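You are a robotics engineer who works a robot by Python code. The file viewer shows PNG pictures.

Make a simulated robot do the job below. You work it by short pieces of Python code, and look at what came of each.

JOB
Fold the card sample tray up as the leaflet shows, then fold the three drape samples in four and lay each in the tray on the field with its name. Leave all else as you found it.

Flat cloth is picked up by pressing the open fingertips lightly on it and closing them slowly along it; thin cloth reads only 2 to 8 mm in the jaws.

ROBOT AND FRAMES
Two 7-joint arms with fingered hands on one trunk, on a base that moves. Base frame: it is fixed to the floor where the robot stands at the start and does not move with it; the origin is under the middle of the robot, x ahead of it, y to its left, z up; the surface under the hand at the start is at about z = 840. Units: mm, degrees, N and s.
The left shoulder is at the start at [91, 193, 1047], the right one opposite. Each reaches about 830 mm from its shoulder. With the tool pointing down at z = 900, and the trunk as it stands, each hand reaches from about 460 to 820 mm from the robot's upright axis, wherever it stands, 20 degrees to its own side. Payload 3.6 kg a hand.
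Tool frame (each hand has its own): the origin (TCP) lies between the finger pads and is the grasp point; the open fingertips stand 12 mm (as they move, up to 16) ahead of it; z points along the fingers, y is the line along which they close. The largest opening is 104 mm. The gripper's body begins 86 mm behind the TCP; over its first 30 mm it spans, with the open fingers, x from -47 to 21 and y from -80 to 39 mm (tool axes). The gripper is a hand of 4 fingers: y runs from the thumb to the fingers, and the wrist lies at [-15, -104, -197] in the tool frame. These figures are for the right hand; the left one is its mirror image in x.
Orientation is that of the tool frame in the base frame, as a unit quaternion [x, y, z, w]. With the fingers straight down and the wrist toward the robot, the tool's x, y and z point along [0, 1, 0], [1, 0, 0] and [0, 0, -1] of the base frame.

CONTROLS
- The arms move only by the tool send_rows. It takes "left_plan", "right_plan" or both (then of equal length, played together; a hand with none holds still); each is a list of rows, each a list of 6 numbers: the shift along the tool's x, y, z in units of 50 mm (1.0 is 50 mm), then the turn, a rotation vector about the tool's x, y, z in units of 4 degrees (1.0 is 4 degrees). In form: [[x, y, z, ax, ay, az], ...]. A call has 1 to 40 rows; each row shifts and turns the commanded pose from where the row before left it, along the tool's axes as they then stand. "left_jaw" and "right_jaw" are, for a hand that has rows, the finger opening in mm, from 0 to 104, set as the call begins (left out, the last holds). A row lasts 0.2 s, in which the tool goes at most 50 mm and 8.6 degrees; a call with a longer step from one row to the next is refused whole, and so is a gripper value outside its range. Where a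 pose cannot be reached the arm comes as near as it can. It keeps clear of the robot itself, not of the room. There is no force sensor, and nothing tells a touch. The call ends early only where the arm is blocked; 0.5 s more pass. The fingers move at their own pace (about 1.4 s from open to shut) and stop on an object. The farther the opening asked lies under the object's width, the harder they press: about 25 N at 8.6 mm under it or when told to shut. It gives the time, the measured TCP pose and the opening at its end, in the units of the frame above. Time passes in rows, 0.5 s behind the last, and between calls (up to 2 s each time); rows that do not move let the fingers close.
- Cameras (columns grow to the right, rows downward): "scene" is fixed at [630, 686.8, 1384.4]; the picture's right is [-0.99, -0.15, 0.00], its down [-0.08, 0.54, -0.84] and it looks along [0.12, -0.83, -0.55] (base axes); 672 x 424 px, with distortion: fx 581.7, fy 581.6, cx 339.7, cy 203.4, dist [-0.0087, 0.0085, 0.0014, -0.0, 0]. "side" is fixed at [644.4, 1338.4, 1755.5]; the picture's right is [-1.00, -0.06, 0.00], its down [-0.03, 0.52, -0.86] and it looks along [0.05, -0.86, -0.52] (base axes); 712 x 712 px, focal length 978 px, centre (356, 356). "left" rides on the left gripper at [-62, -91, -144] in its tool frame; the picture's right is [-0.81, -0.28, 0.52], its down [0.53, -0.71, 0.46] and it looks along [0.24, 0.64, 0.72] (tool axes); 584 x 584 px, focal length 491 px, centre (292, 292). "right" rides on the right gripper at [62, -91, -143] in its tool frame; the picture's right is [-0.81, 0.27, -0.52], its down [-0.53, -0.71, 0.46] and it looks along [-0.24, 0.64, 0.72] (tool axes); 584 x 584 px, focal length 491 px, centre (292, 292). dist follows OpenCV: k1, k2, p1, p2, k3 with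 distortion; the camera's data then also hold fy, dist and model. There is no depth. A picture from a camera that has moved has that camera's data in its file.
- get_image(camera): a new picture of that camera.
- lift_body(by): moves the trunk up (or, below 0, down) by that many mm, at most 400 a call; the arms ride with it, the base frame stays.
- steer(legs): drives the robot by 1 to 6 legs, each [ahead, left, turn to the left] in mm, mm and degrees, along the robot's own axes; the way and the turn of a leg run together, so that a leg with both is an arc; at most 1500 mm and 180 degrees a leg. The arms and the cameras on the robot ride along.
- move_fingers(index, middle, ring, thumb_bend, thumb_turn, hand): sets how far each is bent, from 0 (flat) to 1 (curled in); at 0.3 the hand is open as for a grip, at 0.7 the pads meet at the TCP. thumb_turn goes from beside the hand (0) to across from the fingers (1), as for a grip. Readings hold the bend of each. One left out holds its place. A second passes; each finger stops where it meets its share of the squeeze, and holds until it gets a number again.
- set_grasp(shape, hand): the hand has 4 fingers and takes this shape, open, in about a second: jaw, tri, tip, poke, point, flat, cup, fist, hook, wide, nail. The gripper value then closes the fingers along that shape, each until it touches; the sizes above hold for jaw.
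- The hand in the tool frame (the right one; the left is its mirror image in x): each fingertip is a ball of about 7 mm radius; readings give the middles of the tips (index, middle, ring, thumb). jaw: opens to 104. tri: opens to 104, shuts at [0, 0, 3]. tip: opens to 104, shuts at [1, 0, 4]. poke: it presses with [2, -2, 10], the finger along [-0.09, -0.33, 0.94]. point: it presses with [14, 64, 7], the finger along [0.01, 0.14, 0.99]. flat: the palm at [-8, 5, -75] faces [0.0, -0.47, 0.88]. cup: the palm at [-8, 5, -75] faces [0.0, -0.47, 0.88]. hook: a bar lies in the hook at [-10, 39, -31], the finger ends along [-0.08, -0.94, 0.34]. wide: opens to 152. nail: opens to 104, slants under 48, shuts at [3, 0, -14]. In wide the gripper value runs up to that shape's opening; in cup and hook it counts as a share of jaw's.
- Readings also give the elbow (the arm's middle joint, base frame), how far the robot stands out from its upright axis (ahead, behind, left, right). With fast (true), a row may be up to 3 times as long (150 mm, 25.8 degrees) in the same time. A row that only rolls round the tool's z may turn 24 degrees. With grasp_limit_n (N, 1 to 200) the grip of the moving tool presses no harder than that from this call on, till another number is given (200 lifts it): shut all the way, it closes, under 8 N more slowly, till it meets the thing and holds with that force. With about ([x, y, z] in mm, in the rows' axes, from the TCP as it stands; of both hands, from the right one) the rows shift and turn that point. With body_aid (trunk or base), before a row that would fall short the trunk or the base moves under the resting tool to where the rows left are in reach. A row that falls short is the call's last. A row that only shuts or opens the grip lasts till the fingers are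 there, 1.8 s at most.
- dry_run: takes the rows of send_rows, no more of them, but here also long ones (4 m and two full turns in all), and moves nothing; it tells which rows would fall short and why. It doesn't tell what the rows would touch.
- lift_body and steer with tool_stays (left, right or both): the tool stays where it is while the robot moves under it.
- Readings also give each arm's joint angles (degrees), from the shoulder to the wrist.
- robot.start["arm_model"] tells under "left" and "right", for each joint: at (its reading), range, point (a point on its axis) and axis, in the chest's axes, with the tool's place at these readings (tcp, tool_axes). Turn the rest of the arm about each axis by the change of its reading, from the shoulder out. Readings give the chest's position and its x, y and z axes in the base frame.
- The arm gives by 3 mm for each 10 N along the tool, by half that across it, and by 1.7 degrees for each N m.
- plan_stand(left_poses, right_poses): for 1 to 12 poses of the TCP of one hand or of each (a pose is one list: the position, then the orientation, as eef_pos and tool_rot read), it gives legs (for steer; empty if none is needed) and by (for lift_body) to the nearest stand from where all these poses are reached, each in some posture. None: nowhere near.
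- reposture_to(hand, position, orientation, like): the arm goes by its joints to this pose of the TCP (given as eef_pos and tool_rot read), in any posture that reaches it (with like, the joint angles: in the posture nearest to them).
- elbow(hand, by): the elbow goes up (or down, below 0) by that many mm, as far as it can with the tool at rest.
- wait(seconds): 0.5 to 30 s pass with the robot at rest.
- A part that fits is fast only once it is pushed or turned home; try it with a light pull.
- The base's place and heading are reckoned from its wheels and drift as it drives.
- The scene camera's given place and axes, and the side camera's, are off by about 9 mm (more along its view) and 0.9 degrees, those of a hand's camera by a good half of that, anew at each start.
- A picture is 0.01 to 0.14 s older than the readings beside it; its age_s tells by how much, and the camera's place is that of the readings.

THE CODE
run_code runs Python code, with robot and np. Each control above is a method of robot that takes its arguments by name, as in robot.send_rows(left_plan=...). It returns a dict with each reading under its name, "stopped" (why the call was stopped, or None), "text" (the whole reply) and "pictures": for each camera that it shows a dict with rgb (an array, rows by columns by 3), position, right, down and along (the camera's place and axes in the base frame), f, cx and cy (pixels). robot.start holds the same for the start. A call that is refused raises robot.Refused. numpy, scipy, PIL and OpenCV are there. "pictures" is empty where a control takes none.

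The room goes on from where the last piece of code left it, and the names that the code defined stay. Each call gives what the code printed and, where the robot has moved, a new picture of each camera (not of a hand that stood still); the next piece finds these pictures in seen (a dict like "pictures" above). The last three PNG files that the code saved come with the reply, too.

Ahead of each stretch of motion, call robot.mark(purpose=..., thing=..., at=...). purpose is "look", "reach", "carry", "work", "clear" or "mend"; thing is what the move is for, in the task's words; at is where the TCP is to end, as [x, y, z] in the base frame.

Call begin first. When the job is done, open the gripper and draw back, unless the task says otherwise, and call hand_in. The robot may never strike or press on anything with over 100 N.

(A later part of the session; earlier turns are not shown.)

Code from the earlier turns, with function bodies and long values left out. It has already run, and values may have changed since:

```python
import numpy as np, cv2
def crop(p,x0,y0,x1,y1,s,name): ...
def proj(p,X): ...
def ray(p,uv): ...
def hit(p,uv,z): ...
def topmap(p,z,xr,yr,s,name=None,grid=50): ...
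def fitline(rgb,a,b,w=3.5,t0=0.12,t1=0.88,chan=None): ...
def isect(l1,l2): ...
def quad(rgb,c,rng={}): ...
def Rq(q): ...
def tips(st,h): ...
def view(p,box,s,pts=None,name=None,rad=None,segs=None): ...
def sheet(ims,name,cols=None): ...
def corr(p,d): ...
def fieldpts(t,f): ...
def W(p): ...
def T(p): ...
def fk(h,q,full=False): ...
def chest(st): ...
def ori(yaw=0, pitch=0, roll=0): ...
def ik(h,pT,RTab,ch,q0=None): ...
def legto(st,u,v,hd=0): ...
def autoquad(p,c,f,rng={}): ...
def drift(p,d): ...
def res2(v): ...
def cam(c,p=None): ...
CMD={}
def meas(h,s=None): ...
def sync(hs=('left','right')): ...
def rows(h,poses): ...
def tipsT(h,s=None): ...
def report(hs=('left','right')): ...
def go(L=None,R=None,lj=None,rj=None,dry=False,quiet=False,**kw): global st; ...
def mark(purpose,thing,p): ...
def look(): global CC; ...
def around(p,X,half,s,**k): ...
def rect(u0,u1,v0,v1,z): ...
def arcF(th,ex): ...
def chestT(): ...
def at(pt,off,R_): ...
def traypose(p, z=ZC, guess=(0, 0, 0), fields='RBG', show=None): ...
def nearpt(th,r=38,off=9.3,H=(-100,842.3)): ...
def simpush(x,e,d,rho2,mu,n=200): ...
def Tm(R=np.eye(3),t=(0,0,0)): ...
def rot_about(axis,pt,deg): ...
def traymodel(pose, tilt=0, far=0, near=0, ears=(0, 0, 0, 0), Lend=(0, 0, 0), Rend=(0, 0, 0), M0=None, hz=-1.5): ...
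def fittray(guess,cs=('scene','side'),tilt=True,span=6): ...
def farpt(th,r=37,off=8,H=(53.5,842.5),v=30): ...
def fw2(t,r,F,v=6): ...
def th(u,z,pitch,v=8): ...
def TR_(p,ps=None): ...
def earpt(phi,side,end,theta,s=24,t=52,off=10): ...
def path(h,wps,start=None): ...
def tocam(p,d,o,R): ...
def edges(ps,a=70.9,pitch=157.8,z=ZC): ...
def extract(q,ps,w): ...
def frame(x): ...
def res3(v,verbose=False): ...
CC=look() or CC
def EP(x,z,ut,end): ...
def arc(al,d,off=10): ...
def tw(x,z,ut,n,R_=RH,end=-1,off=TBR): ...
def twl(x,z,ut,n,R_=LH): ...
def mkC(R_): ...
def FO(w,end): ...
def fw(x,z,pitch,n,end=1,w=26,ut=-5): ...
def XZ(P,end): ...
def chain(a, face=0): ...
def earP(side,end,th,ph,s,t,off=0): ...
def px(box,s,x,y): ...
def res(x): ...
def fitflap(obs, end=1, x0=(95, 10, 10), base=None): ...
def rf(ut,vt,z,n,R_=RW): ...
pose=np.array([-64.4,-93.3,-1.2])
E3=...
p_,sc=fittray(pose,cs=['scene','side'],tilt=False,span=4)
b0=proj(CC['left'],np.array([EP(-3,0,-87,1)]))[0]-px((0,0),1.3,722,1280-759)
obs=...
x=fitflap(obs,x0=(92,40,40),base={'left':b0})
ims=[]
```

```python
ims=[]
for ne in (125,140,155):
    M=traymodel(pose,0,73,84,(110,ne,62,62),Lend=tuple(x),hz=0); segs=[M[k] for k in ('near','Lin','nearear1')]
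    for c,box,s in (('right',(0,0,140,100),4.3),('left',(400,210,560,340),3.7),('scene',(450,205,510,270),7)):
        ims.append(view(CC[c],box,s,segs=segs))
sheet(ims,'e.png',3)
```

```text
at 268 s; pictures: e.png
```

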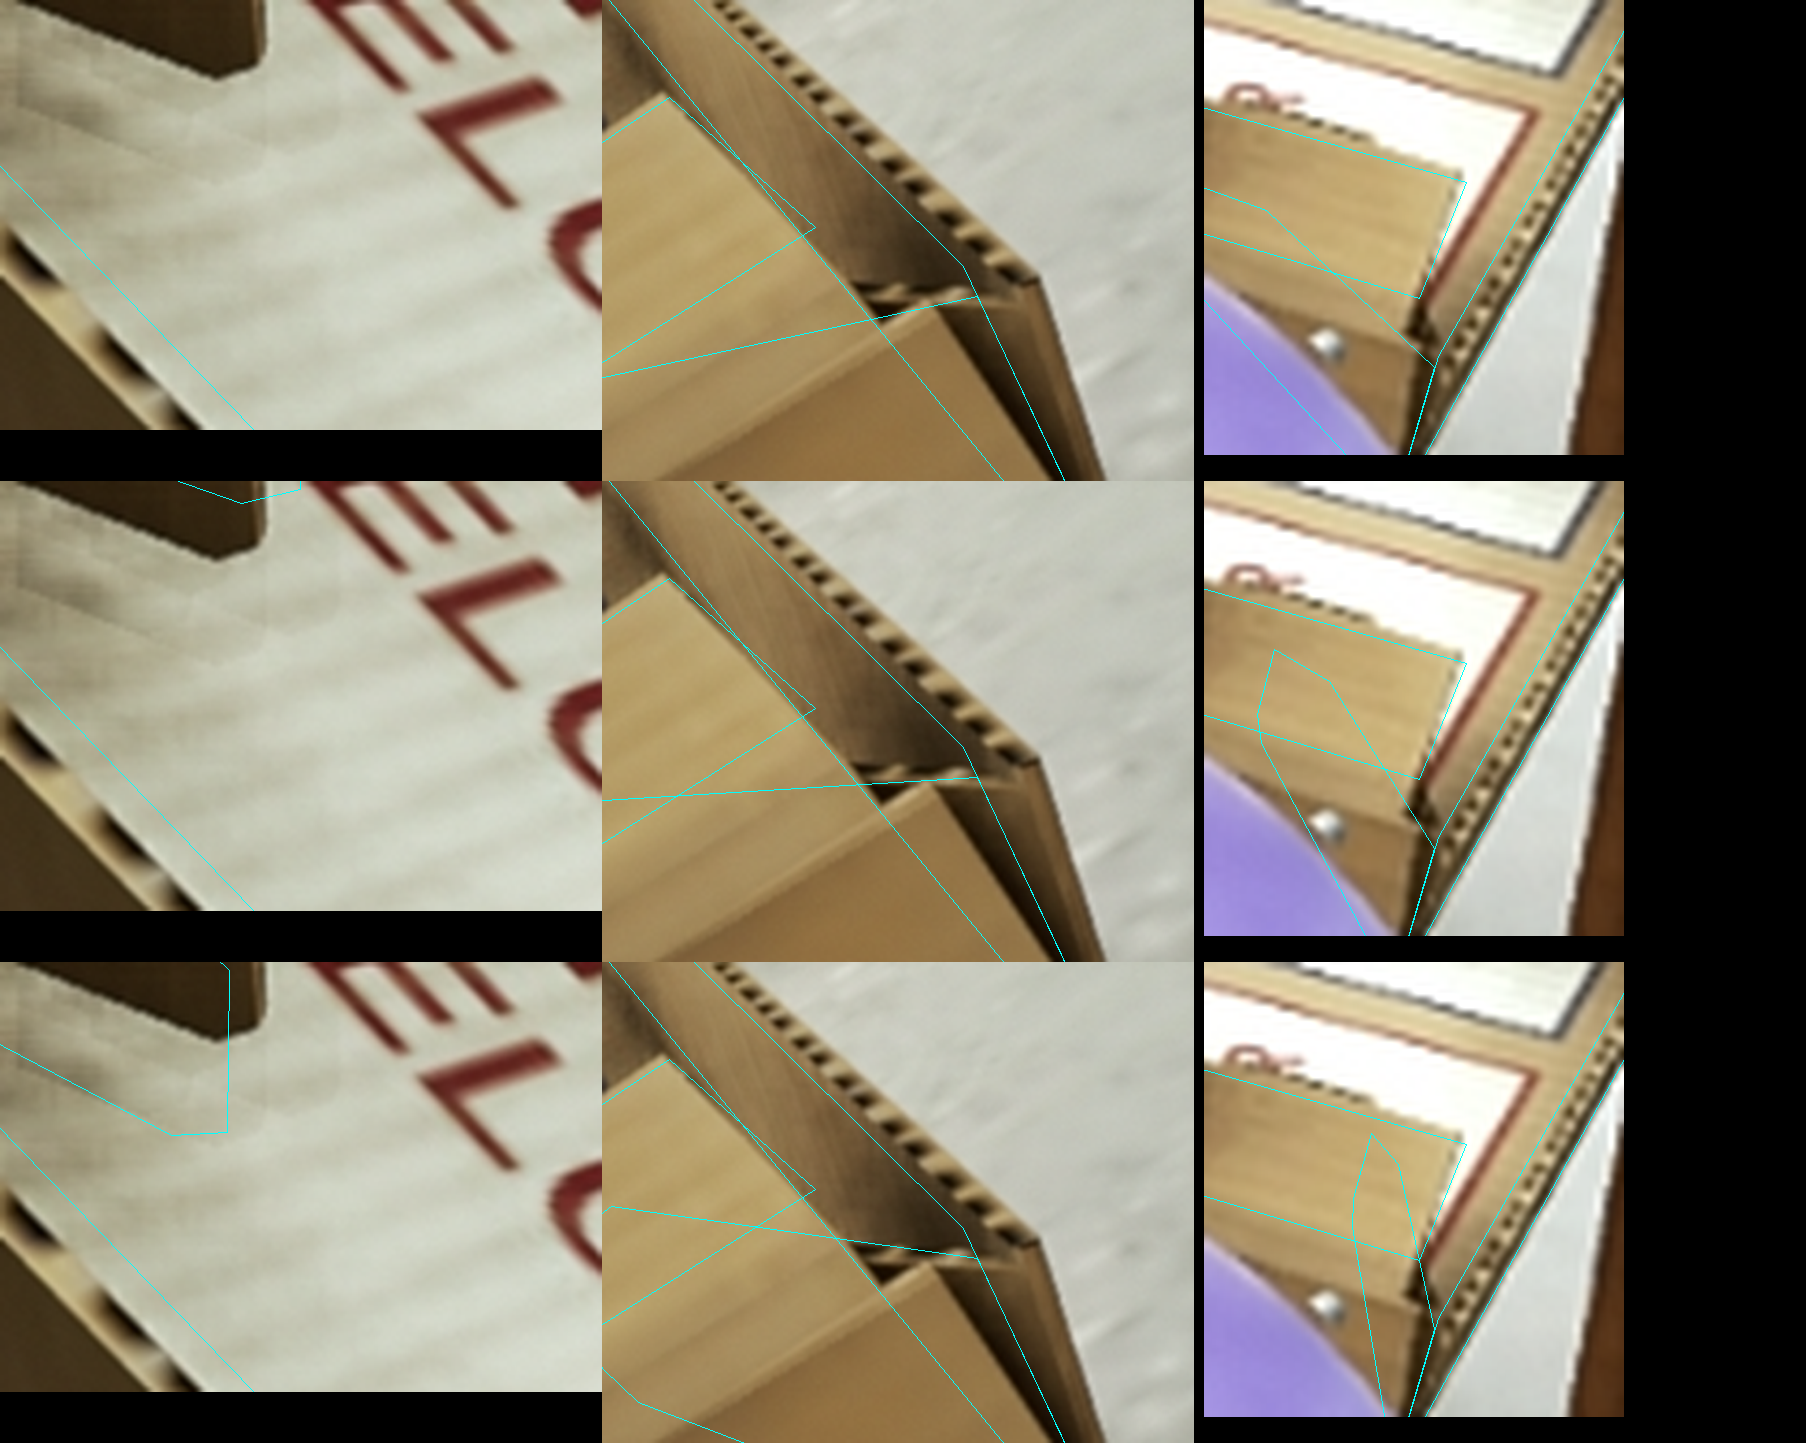

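```python
go(L=[fw(23,54,-30,3,w=34)])
print(XZ(tipsT('left'),1))
look()
ims=[]
for c,box,s in (('scene',(400,170,530,290),6),('right',(0,0,300,230),2.6),('left',(0,140,584,584),1.35),('left',(400,190,584,370),3.8)):
    ims.append(view(CC[c],box,s))
sheet(ims,'e.png',2)
```

```text
t 268.8 stopped None
left pos [-66.3 150.9 890.9] err [-2.  -2.6  2.4] rot err [-0.2 -0.7 -0.2] open 34.3 q [93.2, 55.2, -49.6, 88.8, 133.0, -73.0, -69.3]
   tips [[-73.2, 129.1, 899.6], [-55.6, 126.5, 900.3], [-38.5, 128.7, 903.3], [-65.4, 170.7, 875.7]] tool [[-6.3, 23.4, 3.5], [11.4, 25.5, 4.1], [28.4, 24.6, 0.4], [0.2, -24.8, 3.2]]
>> left joints allow a turn about the tool's z of: [120.0, -220.0]
[[ 24.9  56.6 -13.5]
 [ 27.   57.3   4.2]
 [ 24.5  60.3  21.2]
 [-16.9  32.7  -6.5]]
at 269 s; pictures: scene, left, side, e.png
```

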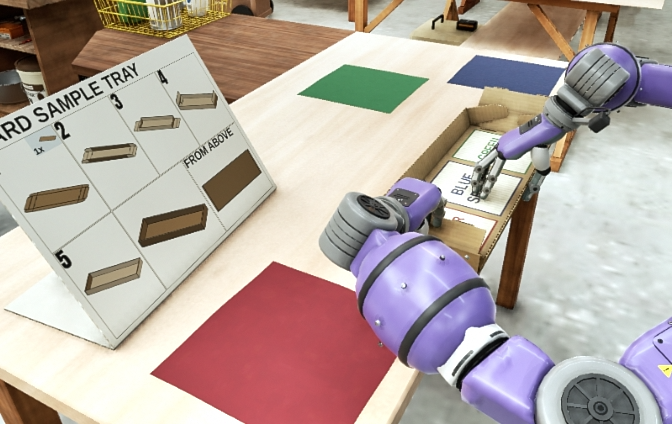

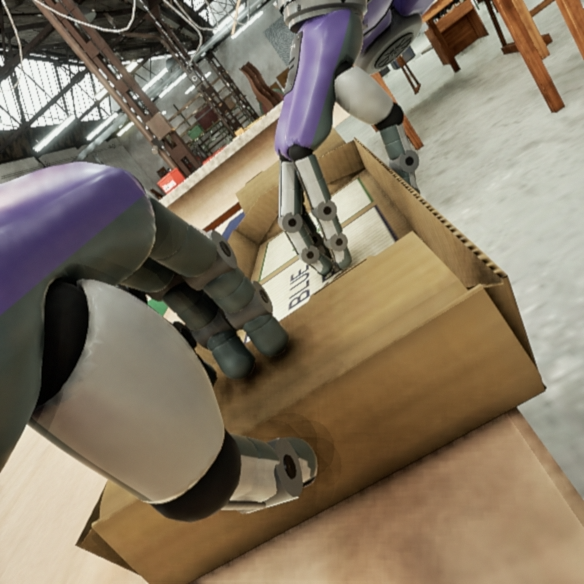

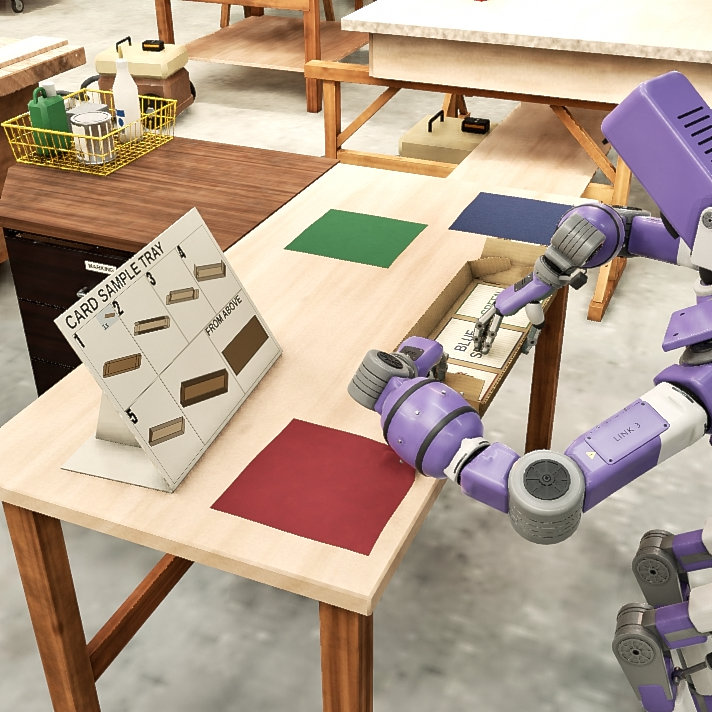

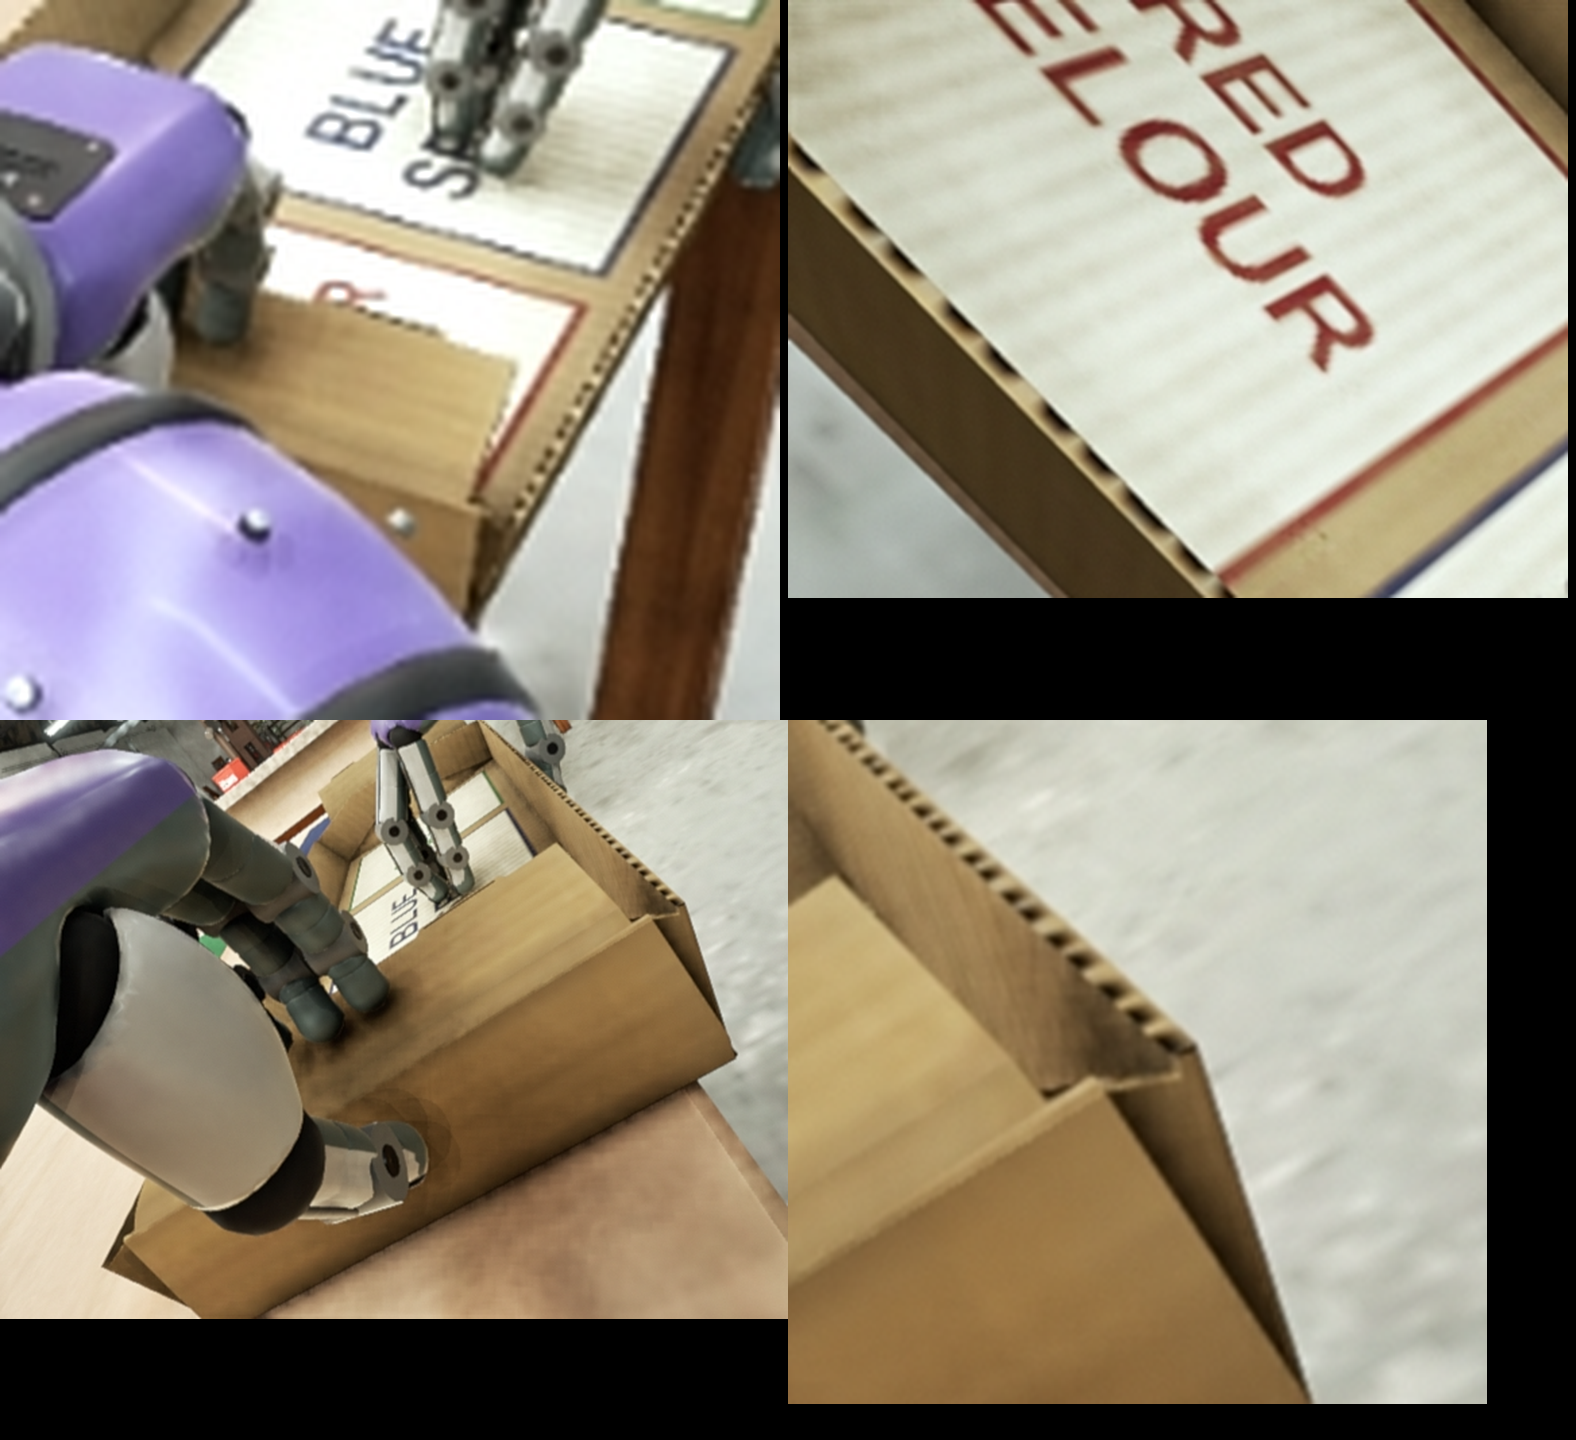

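```python
b0=proj(CC['left'],np.array([EP(-3,0,-87,1)]))[0]-px((0,140),1.35,735,1055-720); print(b0)
obs=[('left',1,-1,px((400,190),3.8,1102-788,1088-720),3),('left',1,1,px((0,140),1.35,126,1245-720),3),('left',3,-1,px((400,190),3.8,834-788,875-720),3),('scene',1,-1,px((400,170),6,482,512),3),('scene',3,-1,px((400,170),6,517,362),3)]
x=fitflap(obs,x0=(92,40,40),base={'left':b0})
ims=[]
for ne in (100,115,130):
    M=traymodel(pose,0,73,83,(110,ne,62,62),Lend=tuple(x),hz=0); segs=[M[k] for k in ('near','Lin','Lout','nearear1')]
    for c,box,s in (('left',(440,240,540,320),6),('scene',(460,235,500,275),12)):
        ims.append(view(CC[c],box,s,segs=segs))
sheet(ims,'e.png',2)
```

```text
[ 0.89192158 -3.3208273 ]
angles [93.9 40.7 42.4] res [-2.1 -0.7 -4.  -0.6 -0.3  0.1 -0.6 -0.3  1.3  0.3 -0.1]
[[0.0, 0.0], [3.0, 43.9], [7.9, 48.9], [47.9, 50.9]]
finger off, d [(6.8, 17.3), (7.4, 19.5), (10.5, 17.1)] thumb off 19.1
at 269 s; pictures: e.png
```

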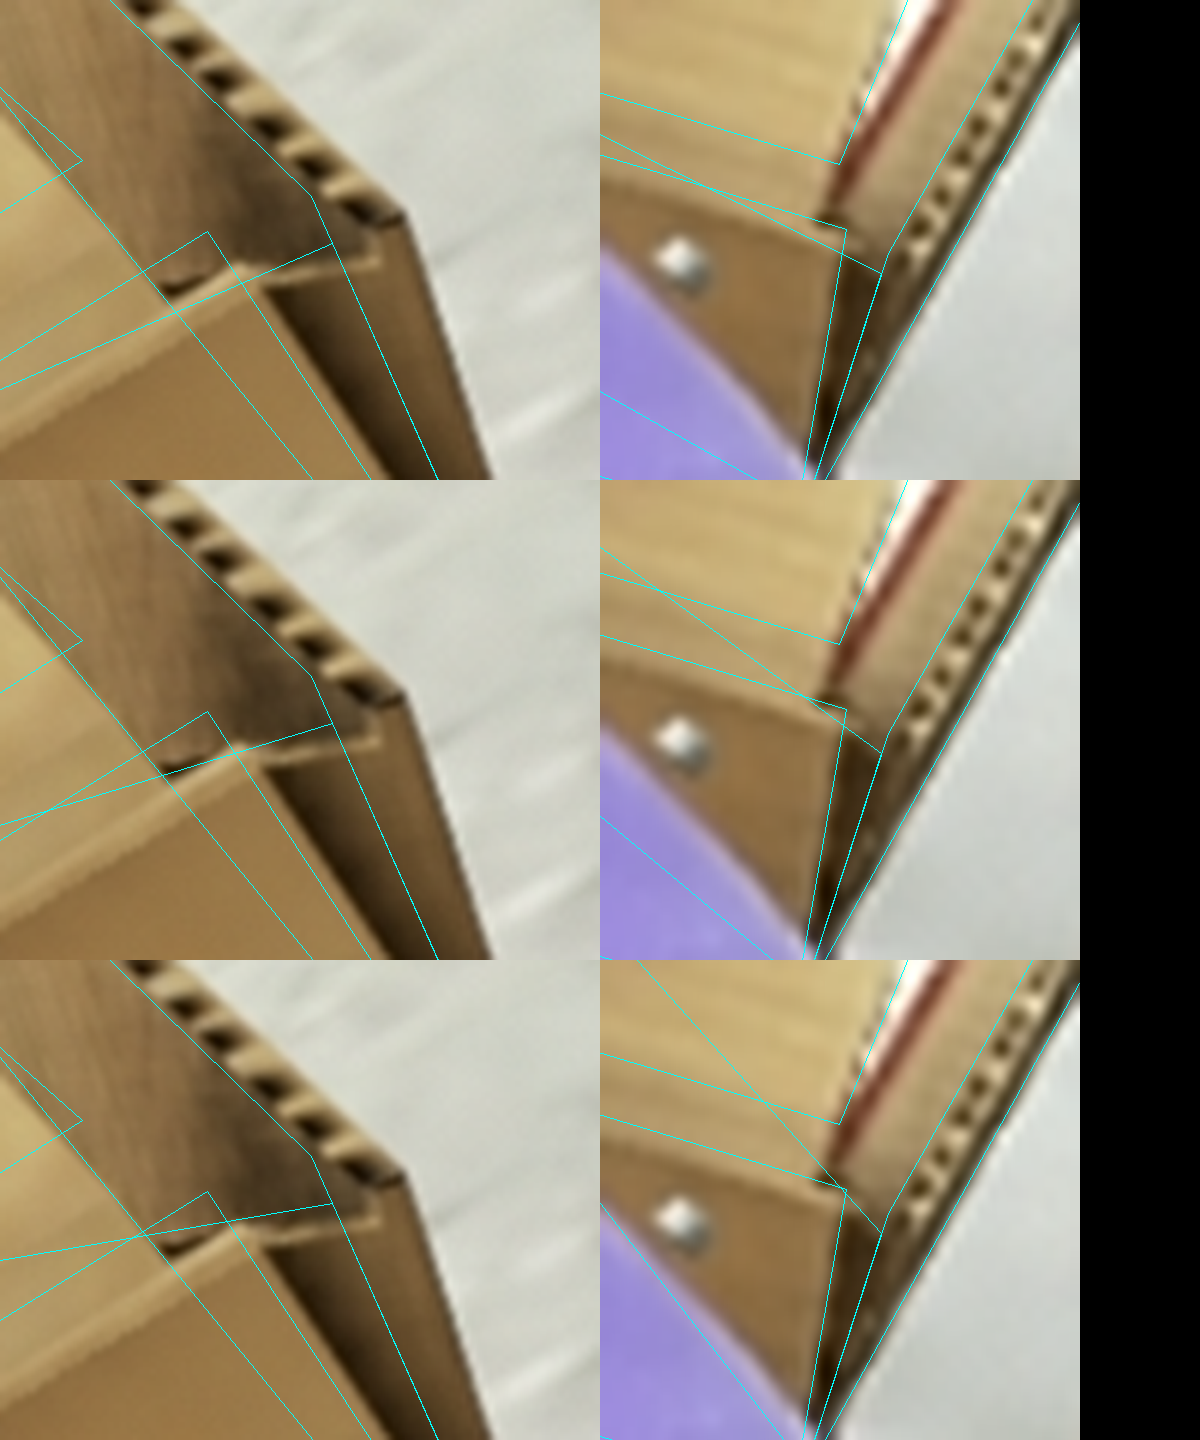

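```python
go(L=[fw(23.5,50,-26,2,w=24),fw(24,44,-21,2,w=24),fw(24.5,35,-15,3,w=24)],lj=24)
print(XZ(tipsT('left'),1)); report(['right'])
look()
ims=[]
for c,box,s in (('scene',(400,170,530,290),6),('right',(0,0,300,230),2.6),('left',(0,140,584,584),1.35),('left',(400,190,584,370),3.8)):
    ims.append(view(CC[c],box,s))
sheet(ims,'e.png',2)
```

```text
t 271.2 stopped None
left pos [-64.7 146.7 894.1] err [-0.3 -2.  17.2] rot err [-1.9 -1.   0.3] open 22.7 q [102.2, 54.1, -55.8, 92.6, 121.6, -74.6, -58.3]
   tips [[-70.9, 127.3, 895.5], [-54.8, 128.3, 896.4], [-37.3, 128.1, 899.9], [-64.0, 164.0, 885.5]] tool [[-5.9, 19.1, 4.2], [10.2, 18.0, 3.3], [27.8, 18.9, 0.2], [0.2, -19.1, 3.2]]
>> left joints allow a turn about the tool's z of: [130.0, -210.0]
[[ 26.6  52.5 -11.1]
 [ 25.2  53.4   5. ]
 [ 25.1  56.9  22.5]
 [-10.3  42.5  -5. ]]
t 271.2 stopped None
right pos [-147.8  -80.6  859. ] err [ 1.  -0.2 10.9] rot err [ 0.5 -3.9 -0.1] open 54.9 q [105.6, 43.4, -64.6, 135.3, 58.2, -97.6, 66.2]
   tips [[-92.7, -59.7, 850.5], [-75.6, -73.2, 850.2], [-82.4, -91.4, 852.9], [-160.9, -73.9, 861.2]] tool [[6.1, 59.2, 2.2], [-11.4, 72.3, 1.3], [-27.3, 60.8, -0.1], [9.8, -11.1, -1.1]]
>> left joints allow a turn about the tool's z of: [130.0, -210.0]
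at 271 s; pictures: scene, left, side, e.png
```

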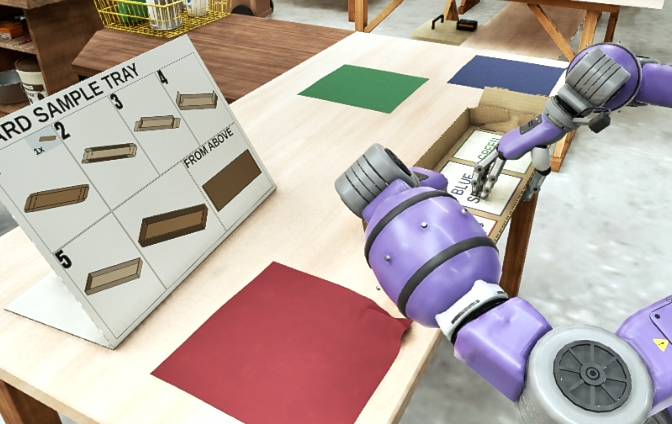

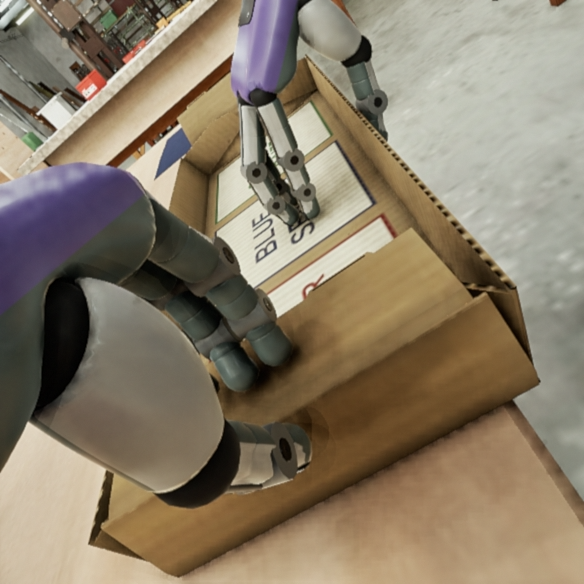

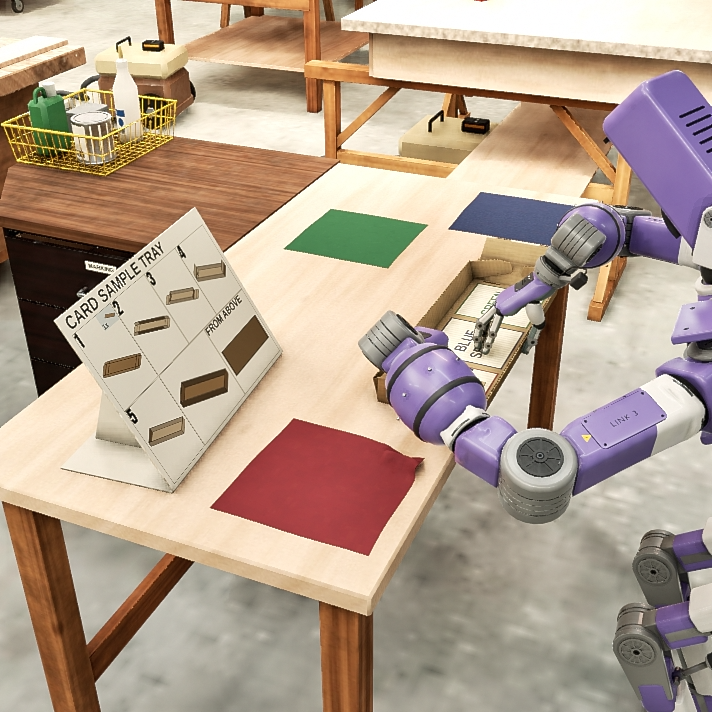

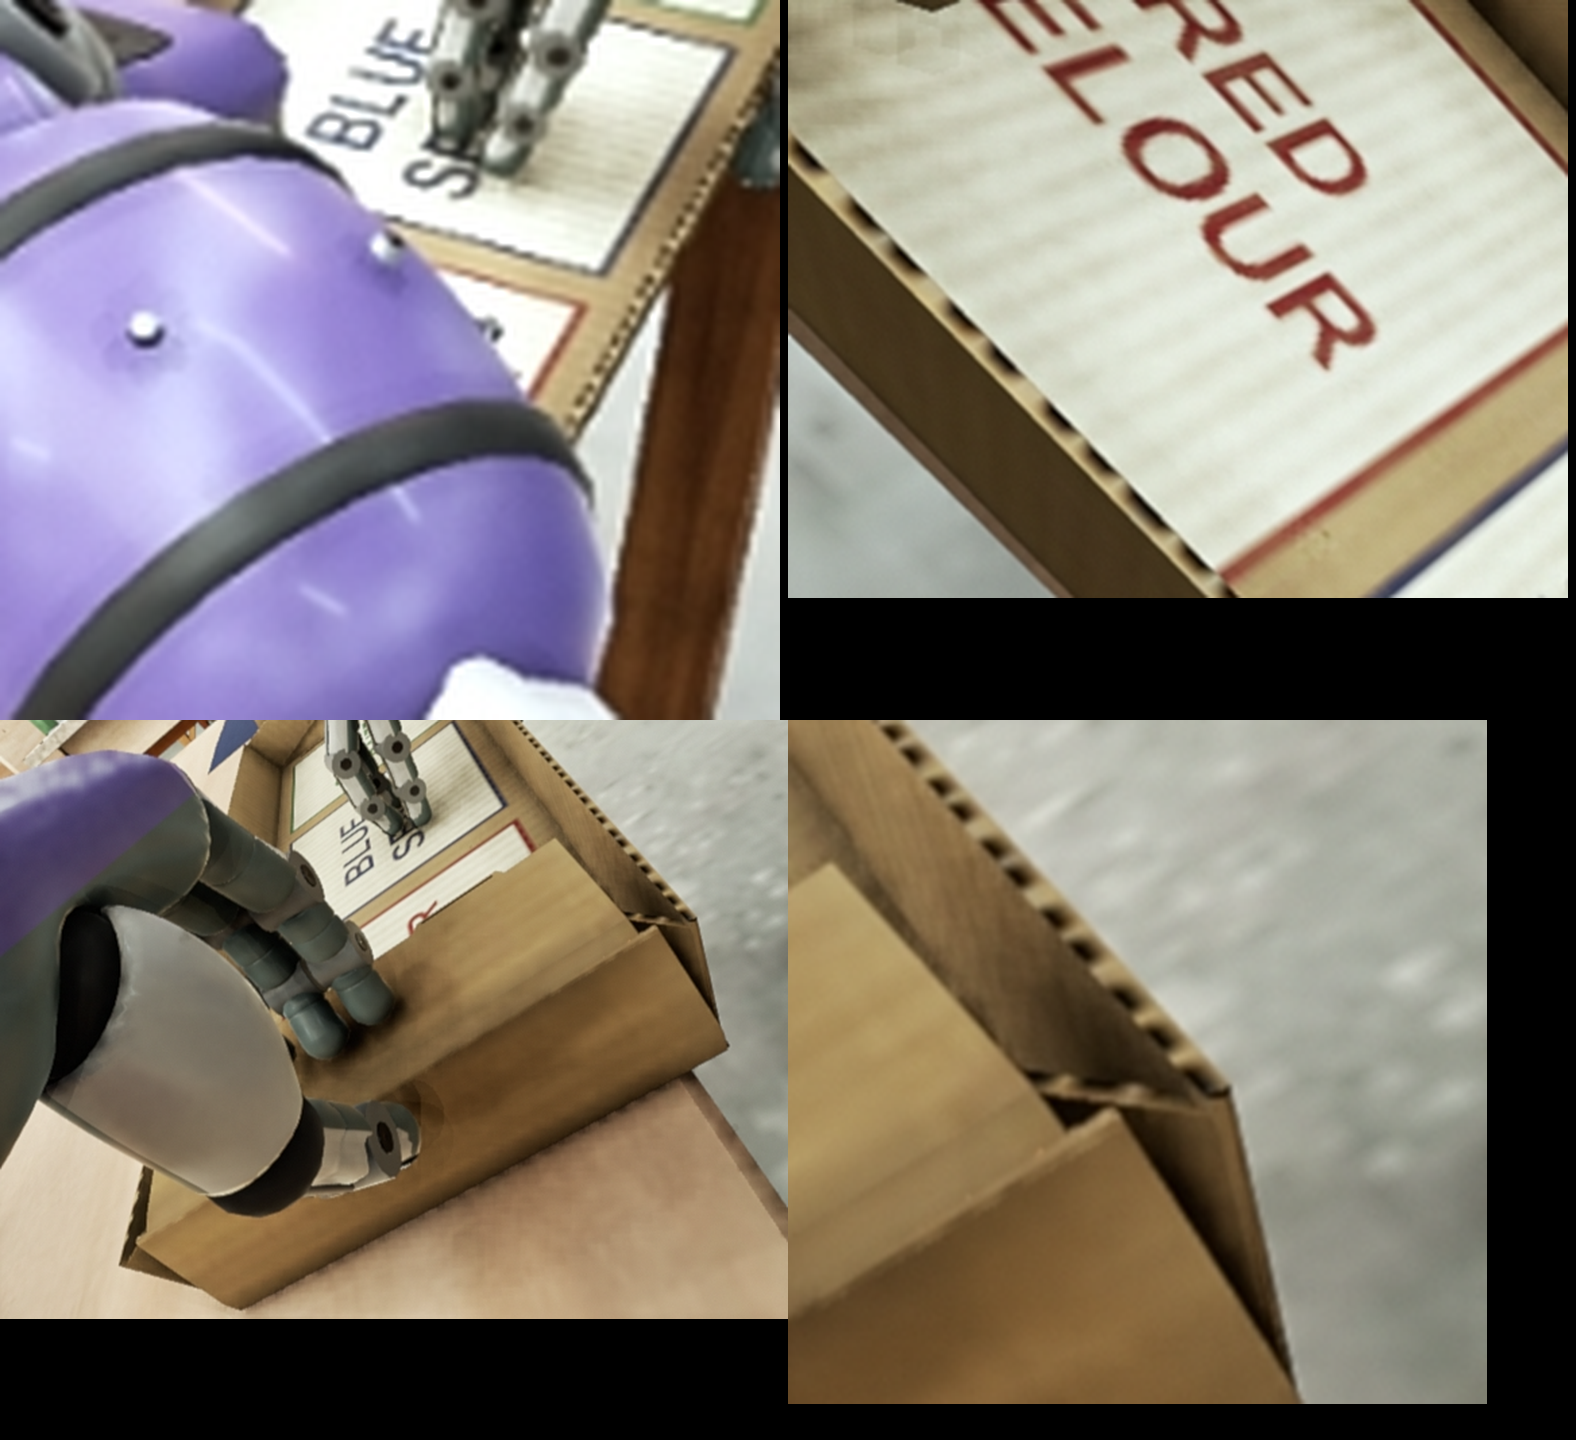

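```python
mark('mend','card sample tray: free the ears under the left inner wall',fw(8,42,-18,2,w=24)[0])
go(L=[fw(22,42,-17,1,w=24),fw(8,42,-18,4,w=24)])
print(XZ(tipsT('left'),1)); report(['right'])
look()
ims=[]
for c,box,s in (('side',(350,330,450,420),7),('right',(0,0,300,230),2.6),('left',(0,140,584,584),1.35),('left',(400,190,584,370),3.8)):
    ims.append(view(CC[c],box,s))
sheet(ims,'e.png',2)
```

```text
t 272.7 stopped None
left pos [-65.4 159.4 893.2] err [-1.4 -5.7 10.3] rot err [-1.  -0.5 -0.1] open 24.7 q [100.3, 55.2, -54.2, 90.7, 124.3, -75.9, -61.8]
   tips [[-71.8, 143.4, 895.6], [-54.4, 132.1, 897.0], [-38.0, 140.8, 899.4], [-63.6, 176.6, 883.9]] tool [[-6.0, 16.1, 2.9], [11.6, 26.8, 5.3], [27.8, 18.9, 0.2], [1.3, -19.3, 3.2]]
>> left joints allow a turn about the tool's z of: [120.0, -210.0]
[[ 10.5  52.6 -12.3]
 [ 21.5  54.    5.3]
 [ 12.4  56.4  21.5]
 [-22.8  40.9  -4.9]]
t 272.7 stopped None
right pos [-147.6  -80.8  859. ] err [ 1.3 -0.4 10.9] rot err [ 0.7 -3.9 -0.1] open 54.9 q [105.7, 43.4, -64.6, 135.4, 58.3, -97.6, 66.2]
   tips [[-92.4, -59.9, 850.5], [-76.5, -71.9, 850.2], [-82.1, -91.6, 852.8], [-160.6, -74.1, 861.2]] tool [[6.1, 59.2, 2.2], [-9.6, 71.5, 1.3], [-27.3, 60.8, -0.1], [9.8, -11.1, -1.1]]
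>> left joints allow a turn about the tool's z of: [120.0, -210.0]
at 273 s; pictures: scene, left, side, e.png
```

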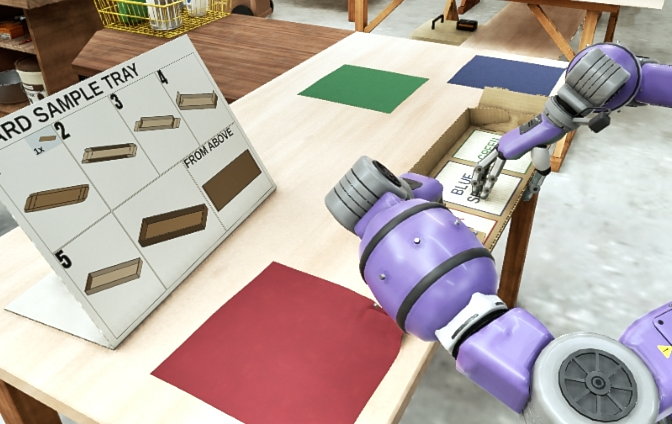

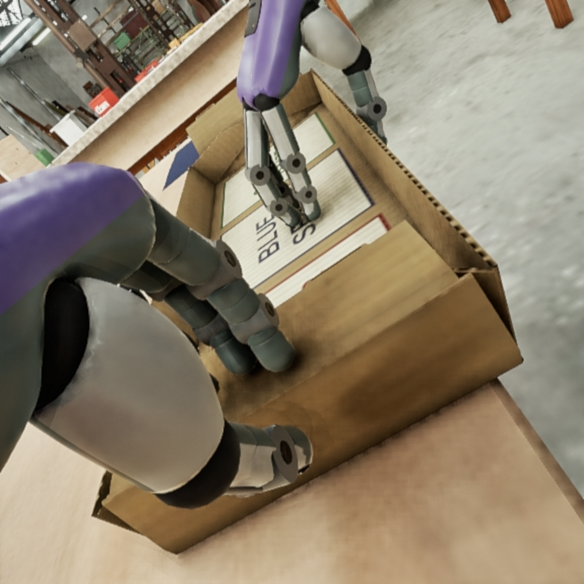

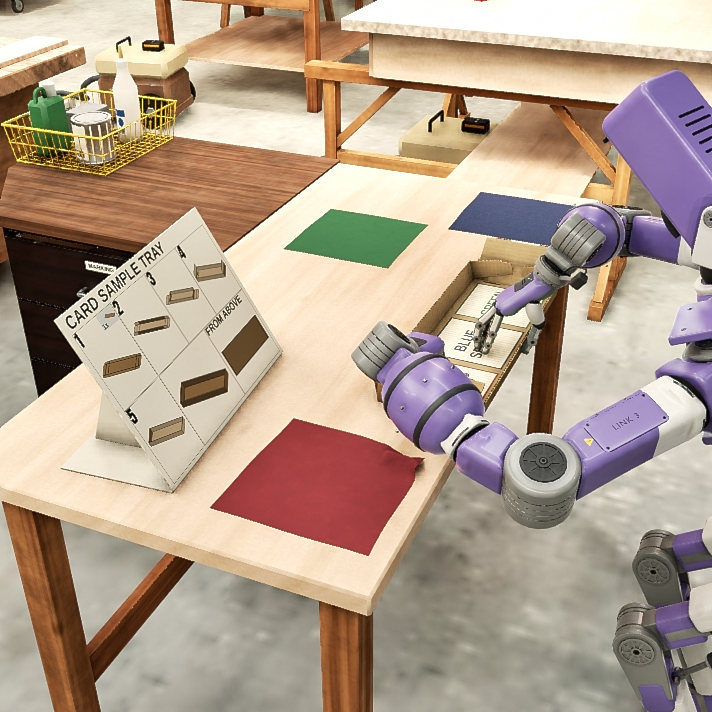

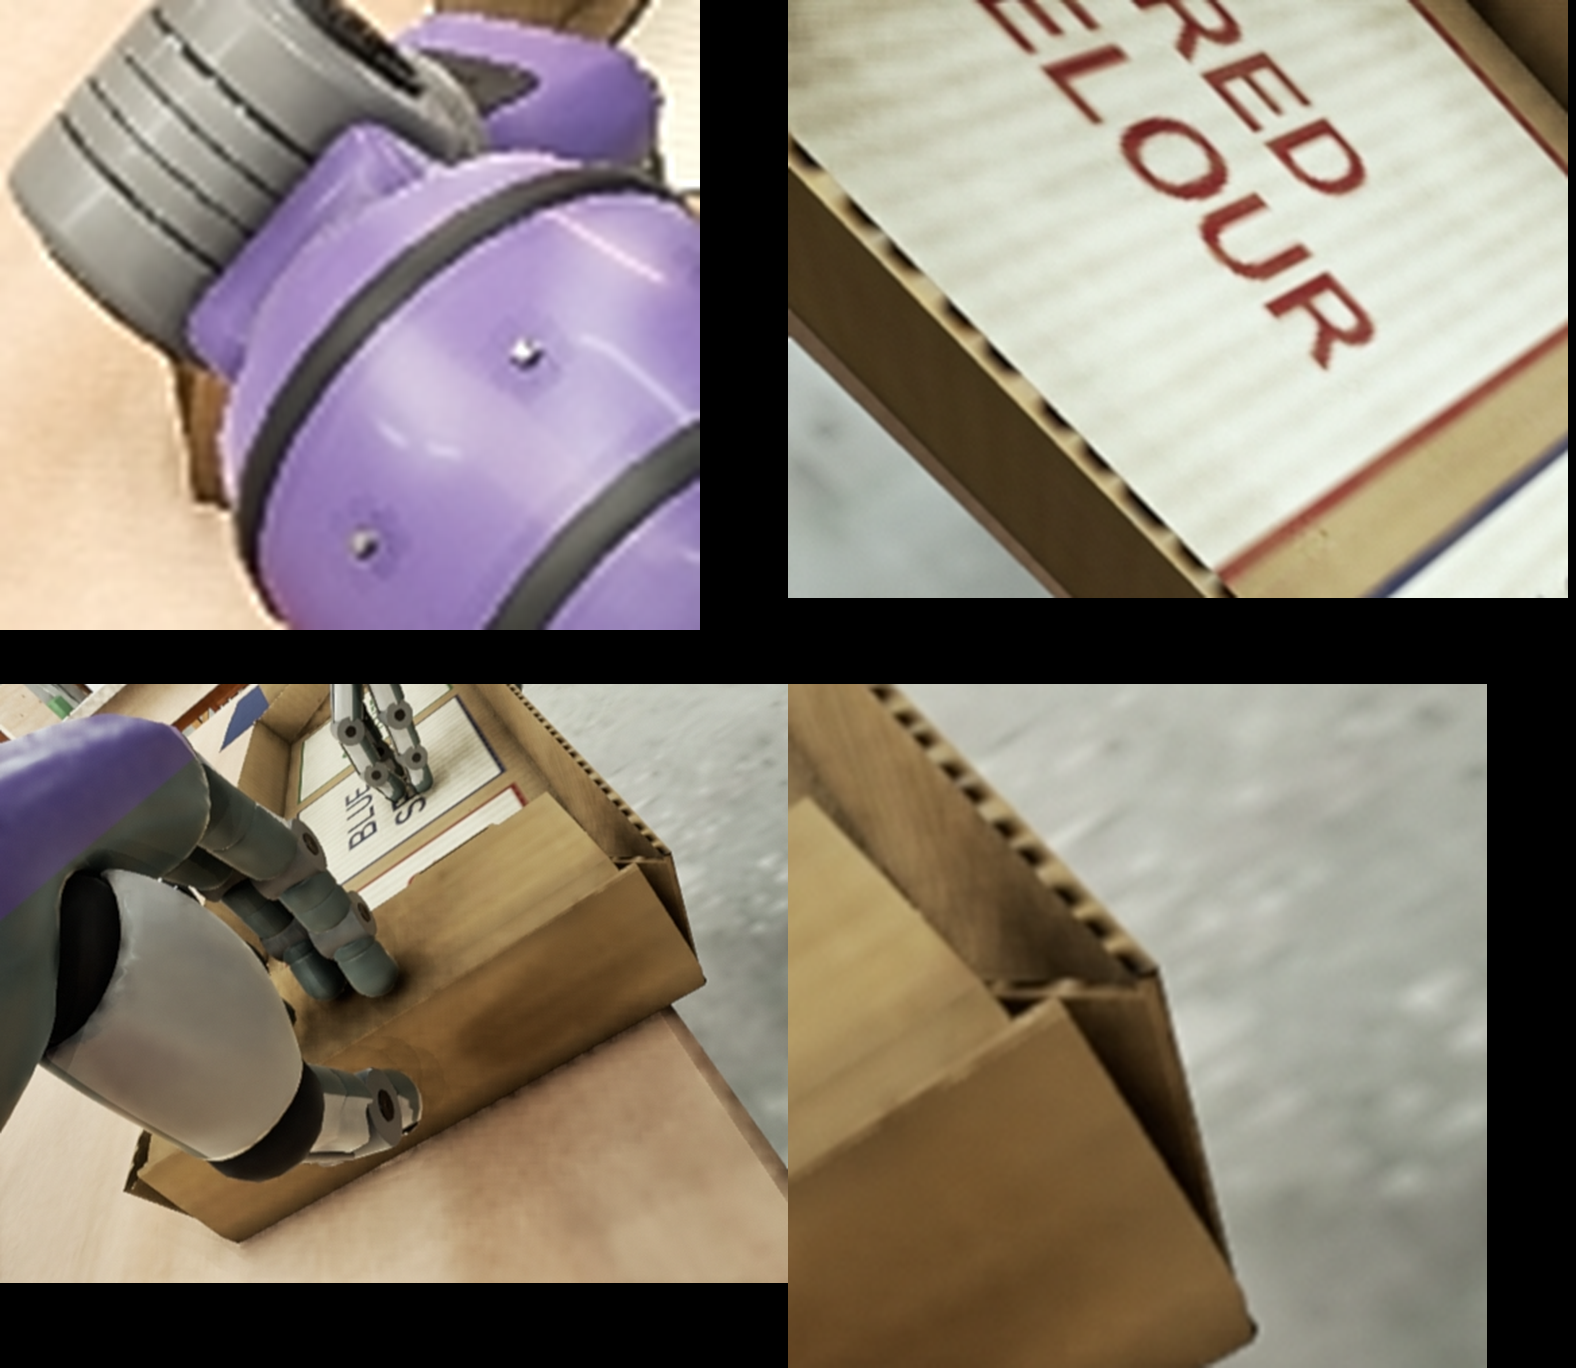

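```python
p_,sc=fittray(pose,cs=['scene','side'],tilt=False,span=4); print(p_,sc)
b0=proj(CC['left'],np.array([EP(-3,0,-87,1)]))[0]-px((400,190),3.8,1255-788,1335-684); print(b0)
obs=[('left',1,-1,px((400,190),3.8,1060-788,1003-684),3),('left',1,1,px((0,140),1.35,143,1180-684),3),('left',3,-1,px((400,190),3.8,806-788,797-684),3),('left',0,1,px((0,140),1.35,238,1241-684),3)]
x=fitflap(obs,x0=(92,40,40),base={'left':b0})
ims=[]
ims+=[view(CC['left'],(70,450,170,550),6),view(CC['left'],(430,230,530,330),6),view(CC['scene'],(400,90,520,210),5)]
for fwall,fe,ne in ((80,110,125),(80,140,140)):
    M=traymodel(pose,0,fwall,83,(fe,ne,62,62),Lend=tuple(x),hz=0); segs=[M[k] for k in ('near','far','Lin','Lout','nearear1','farear1')]
    ims+=[view(CC['left'],(70,450,170,550),6,segs=segs),view(CC['left'],(430,230,530,330),6,segs=segs),view(CC['scene'],(400,90,520,210),5,segs=segs)]
sheet(ims,'e.png',3)
```

```text
[-64.17 -93.24  -1.17] -17.7
[ 2.4197491  -5.32944667]
angles [94.9 45.  45. ] res [-1.2  0.2 -4.2 -0.7 -0.1  0.1 -3.3  2.5 -0. ]
[[0.0, 0.0], [3.8, 43.8], [9.1, 48.3], [49.0, 44.9]]
finger off, d [(4.4, 1.0), (6.7, 11.9), (8.3, 2.6)] thumb off 26.2
at 273 s; pictures: e.png
```

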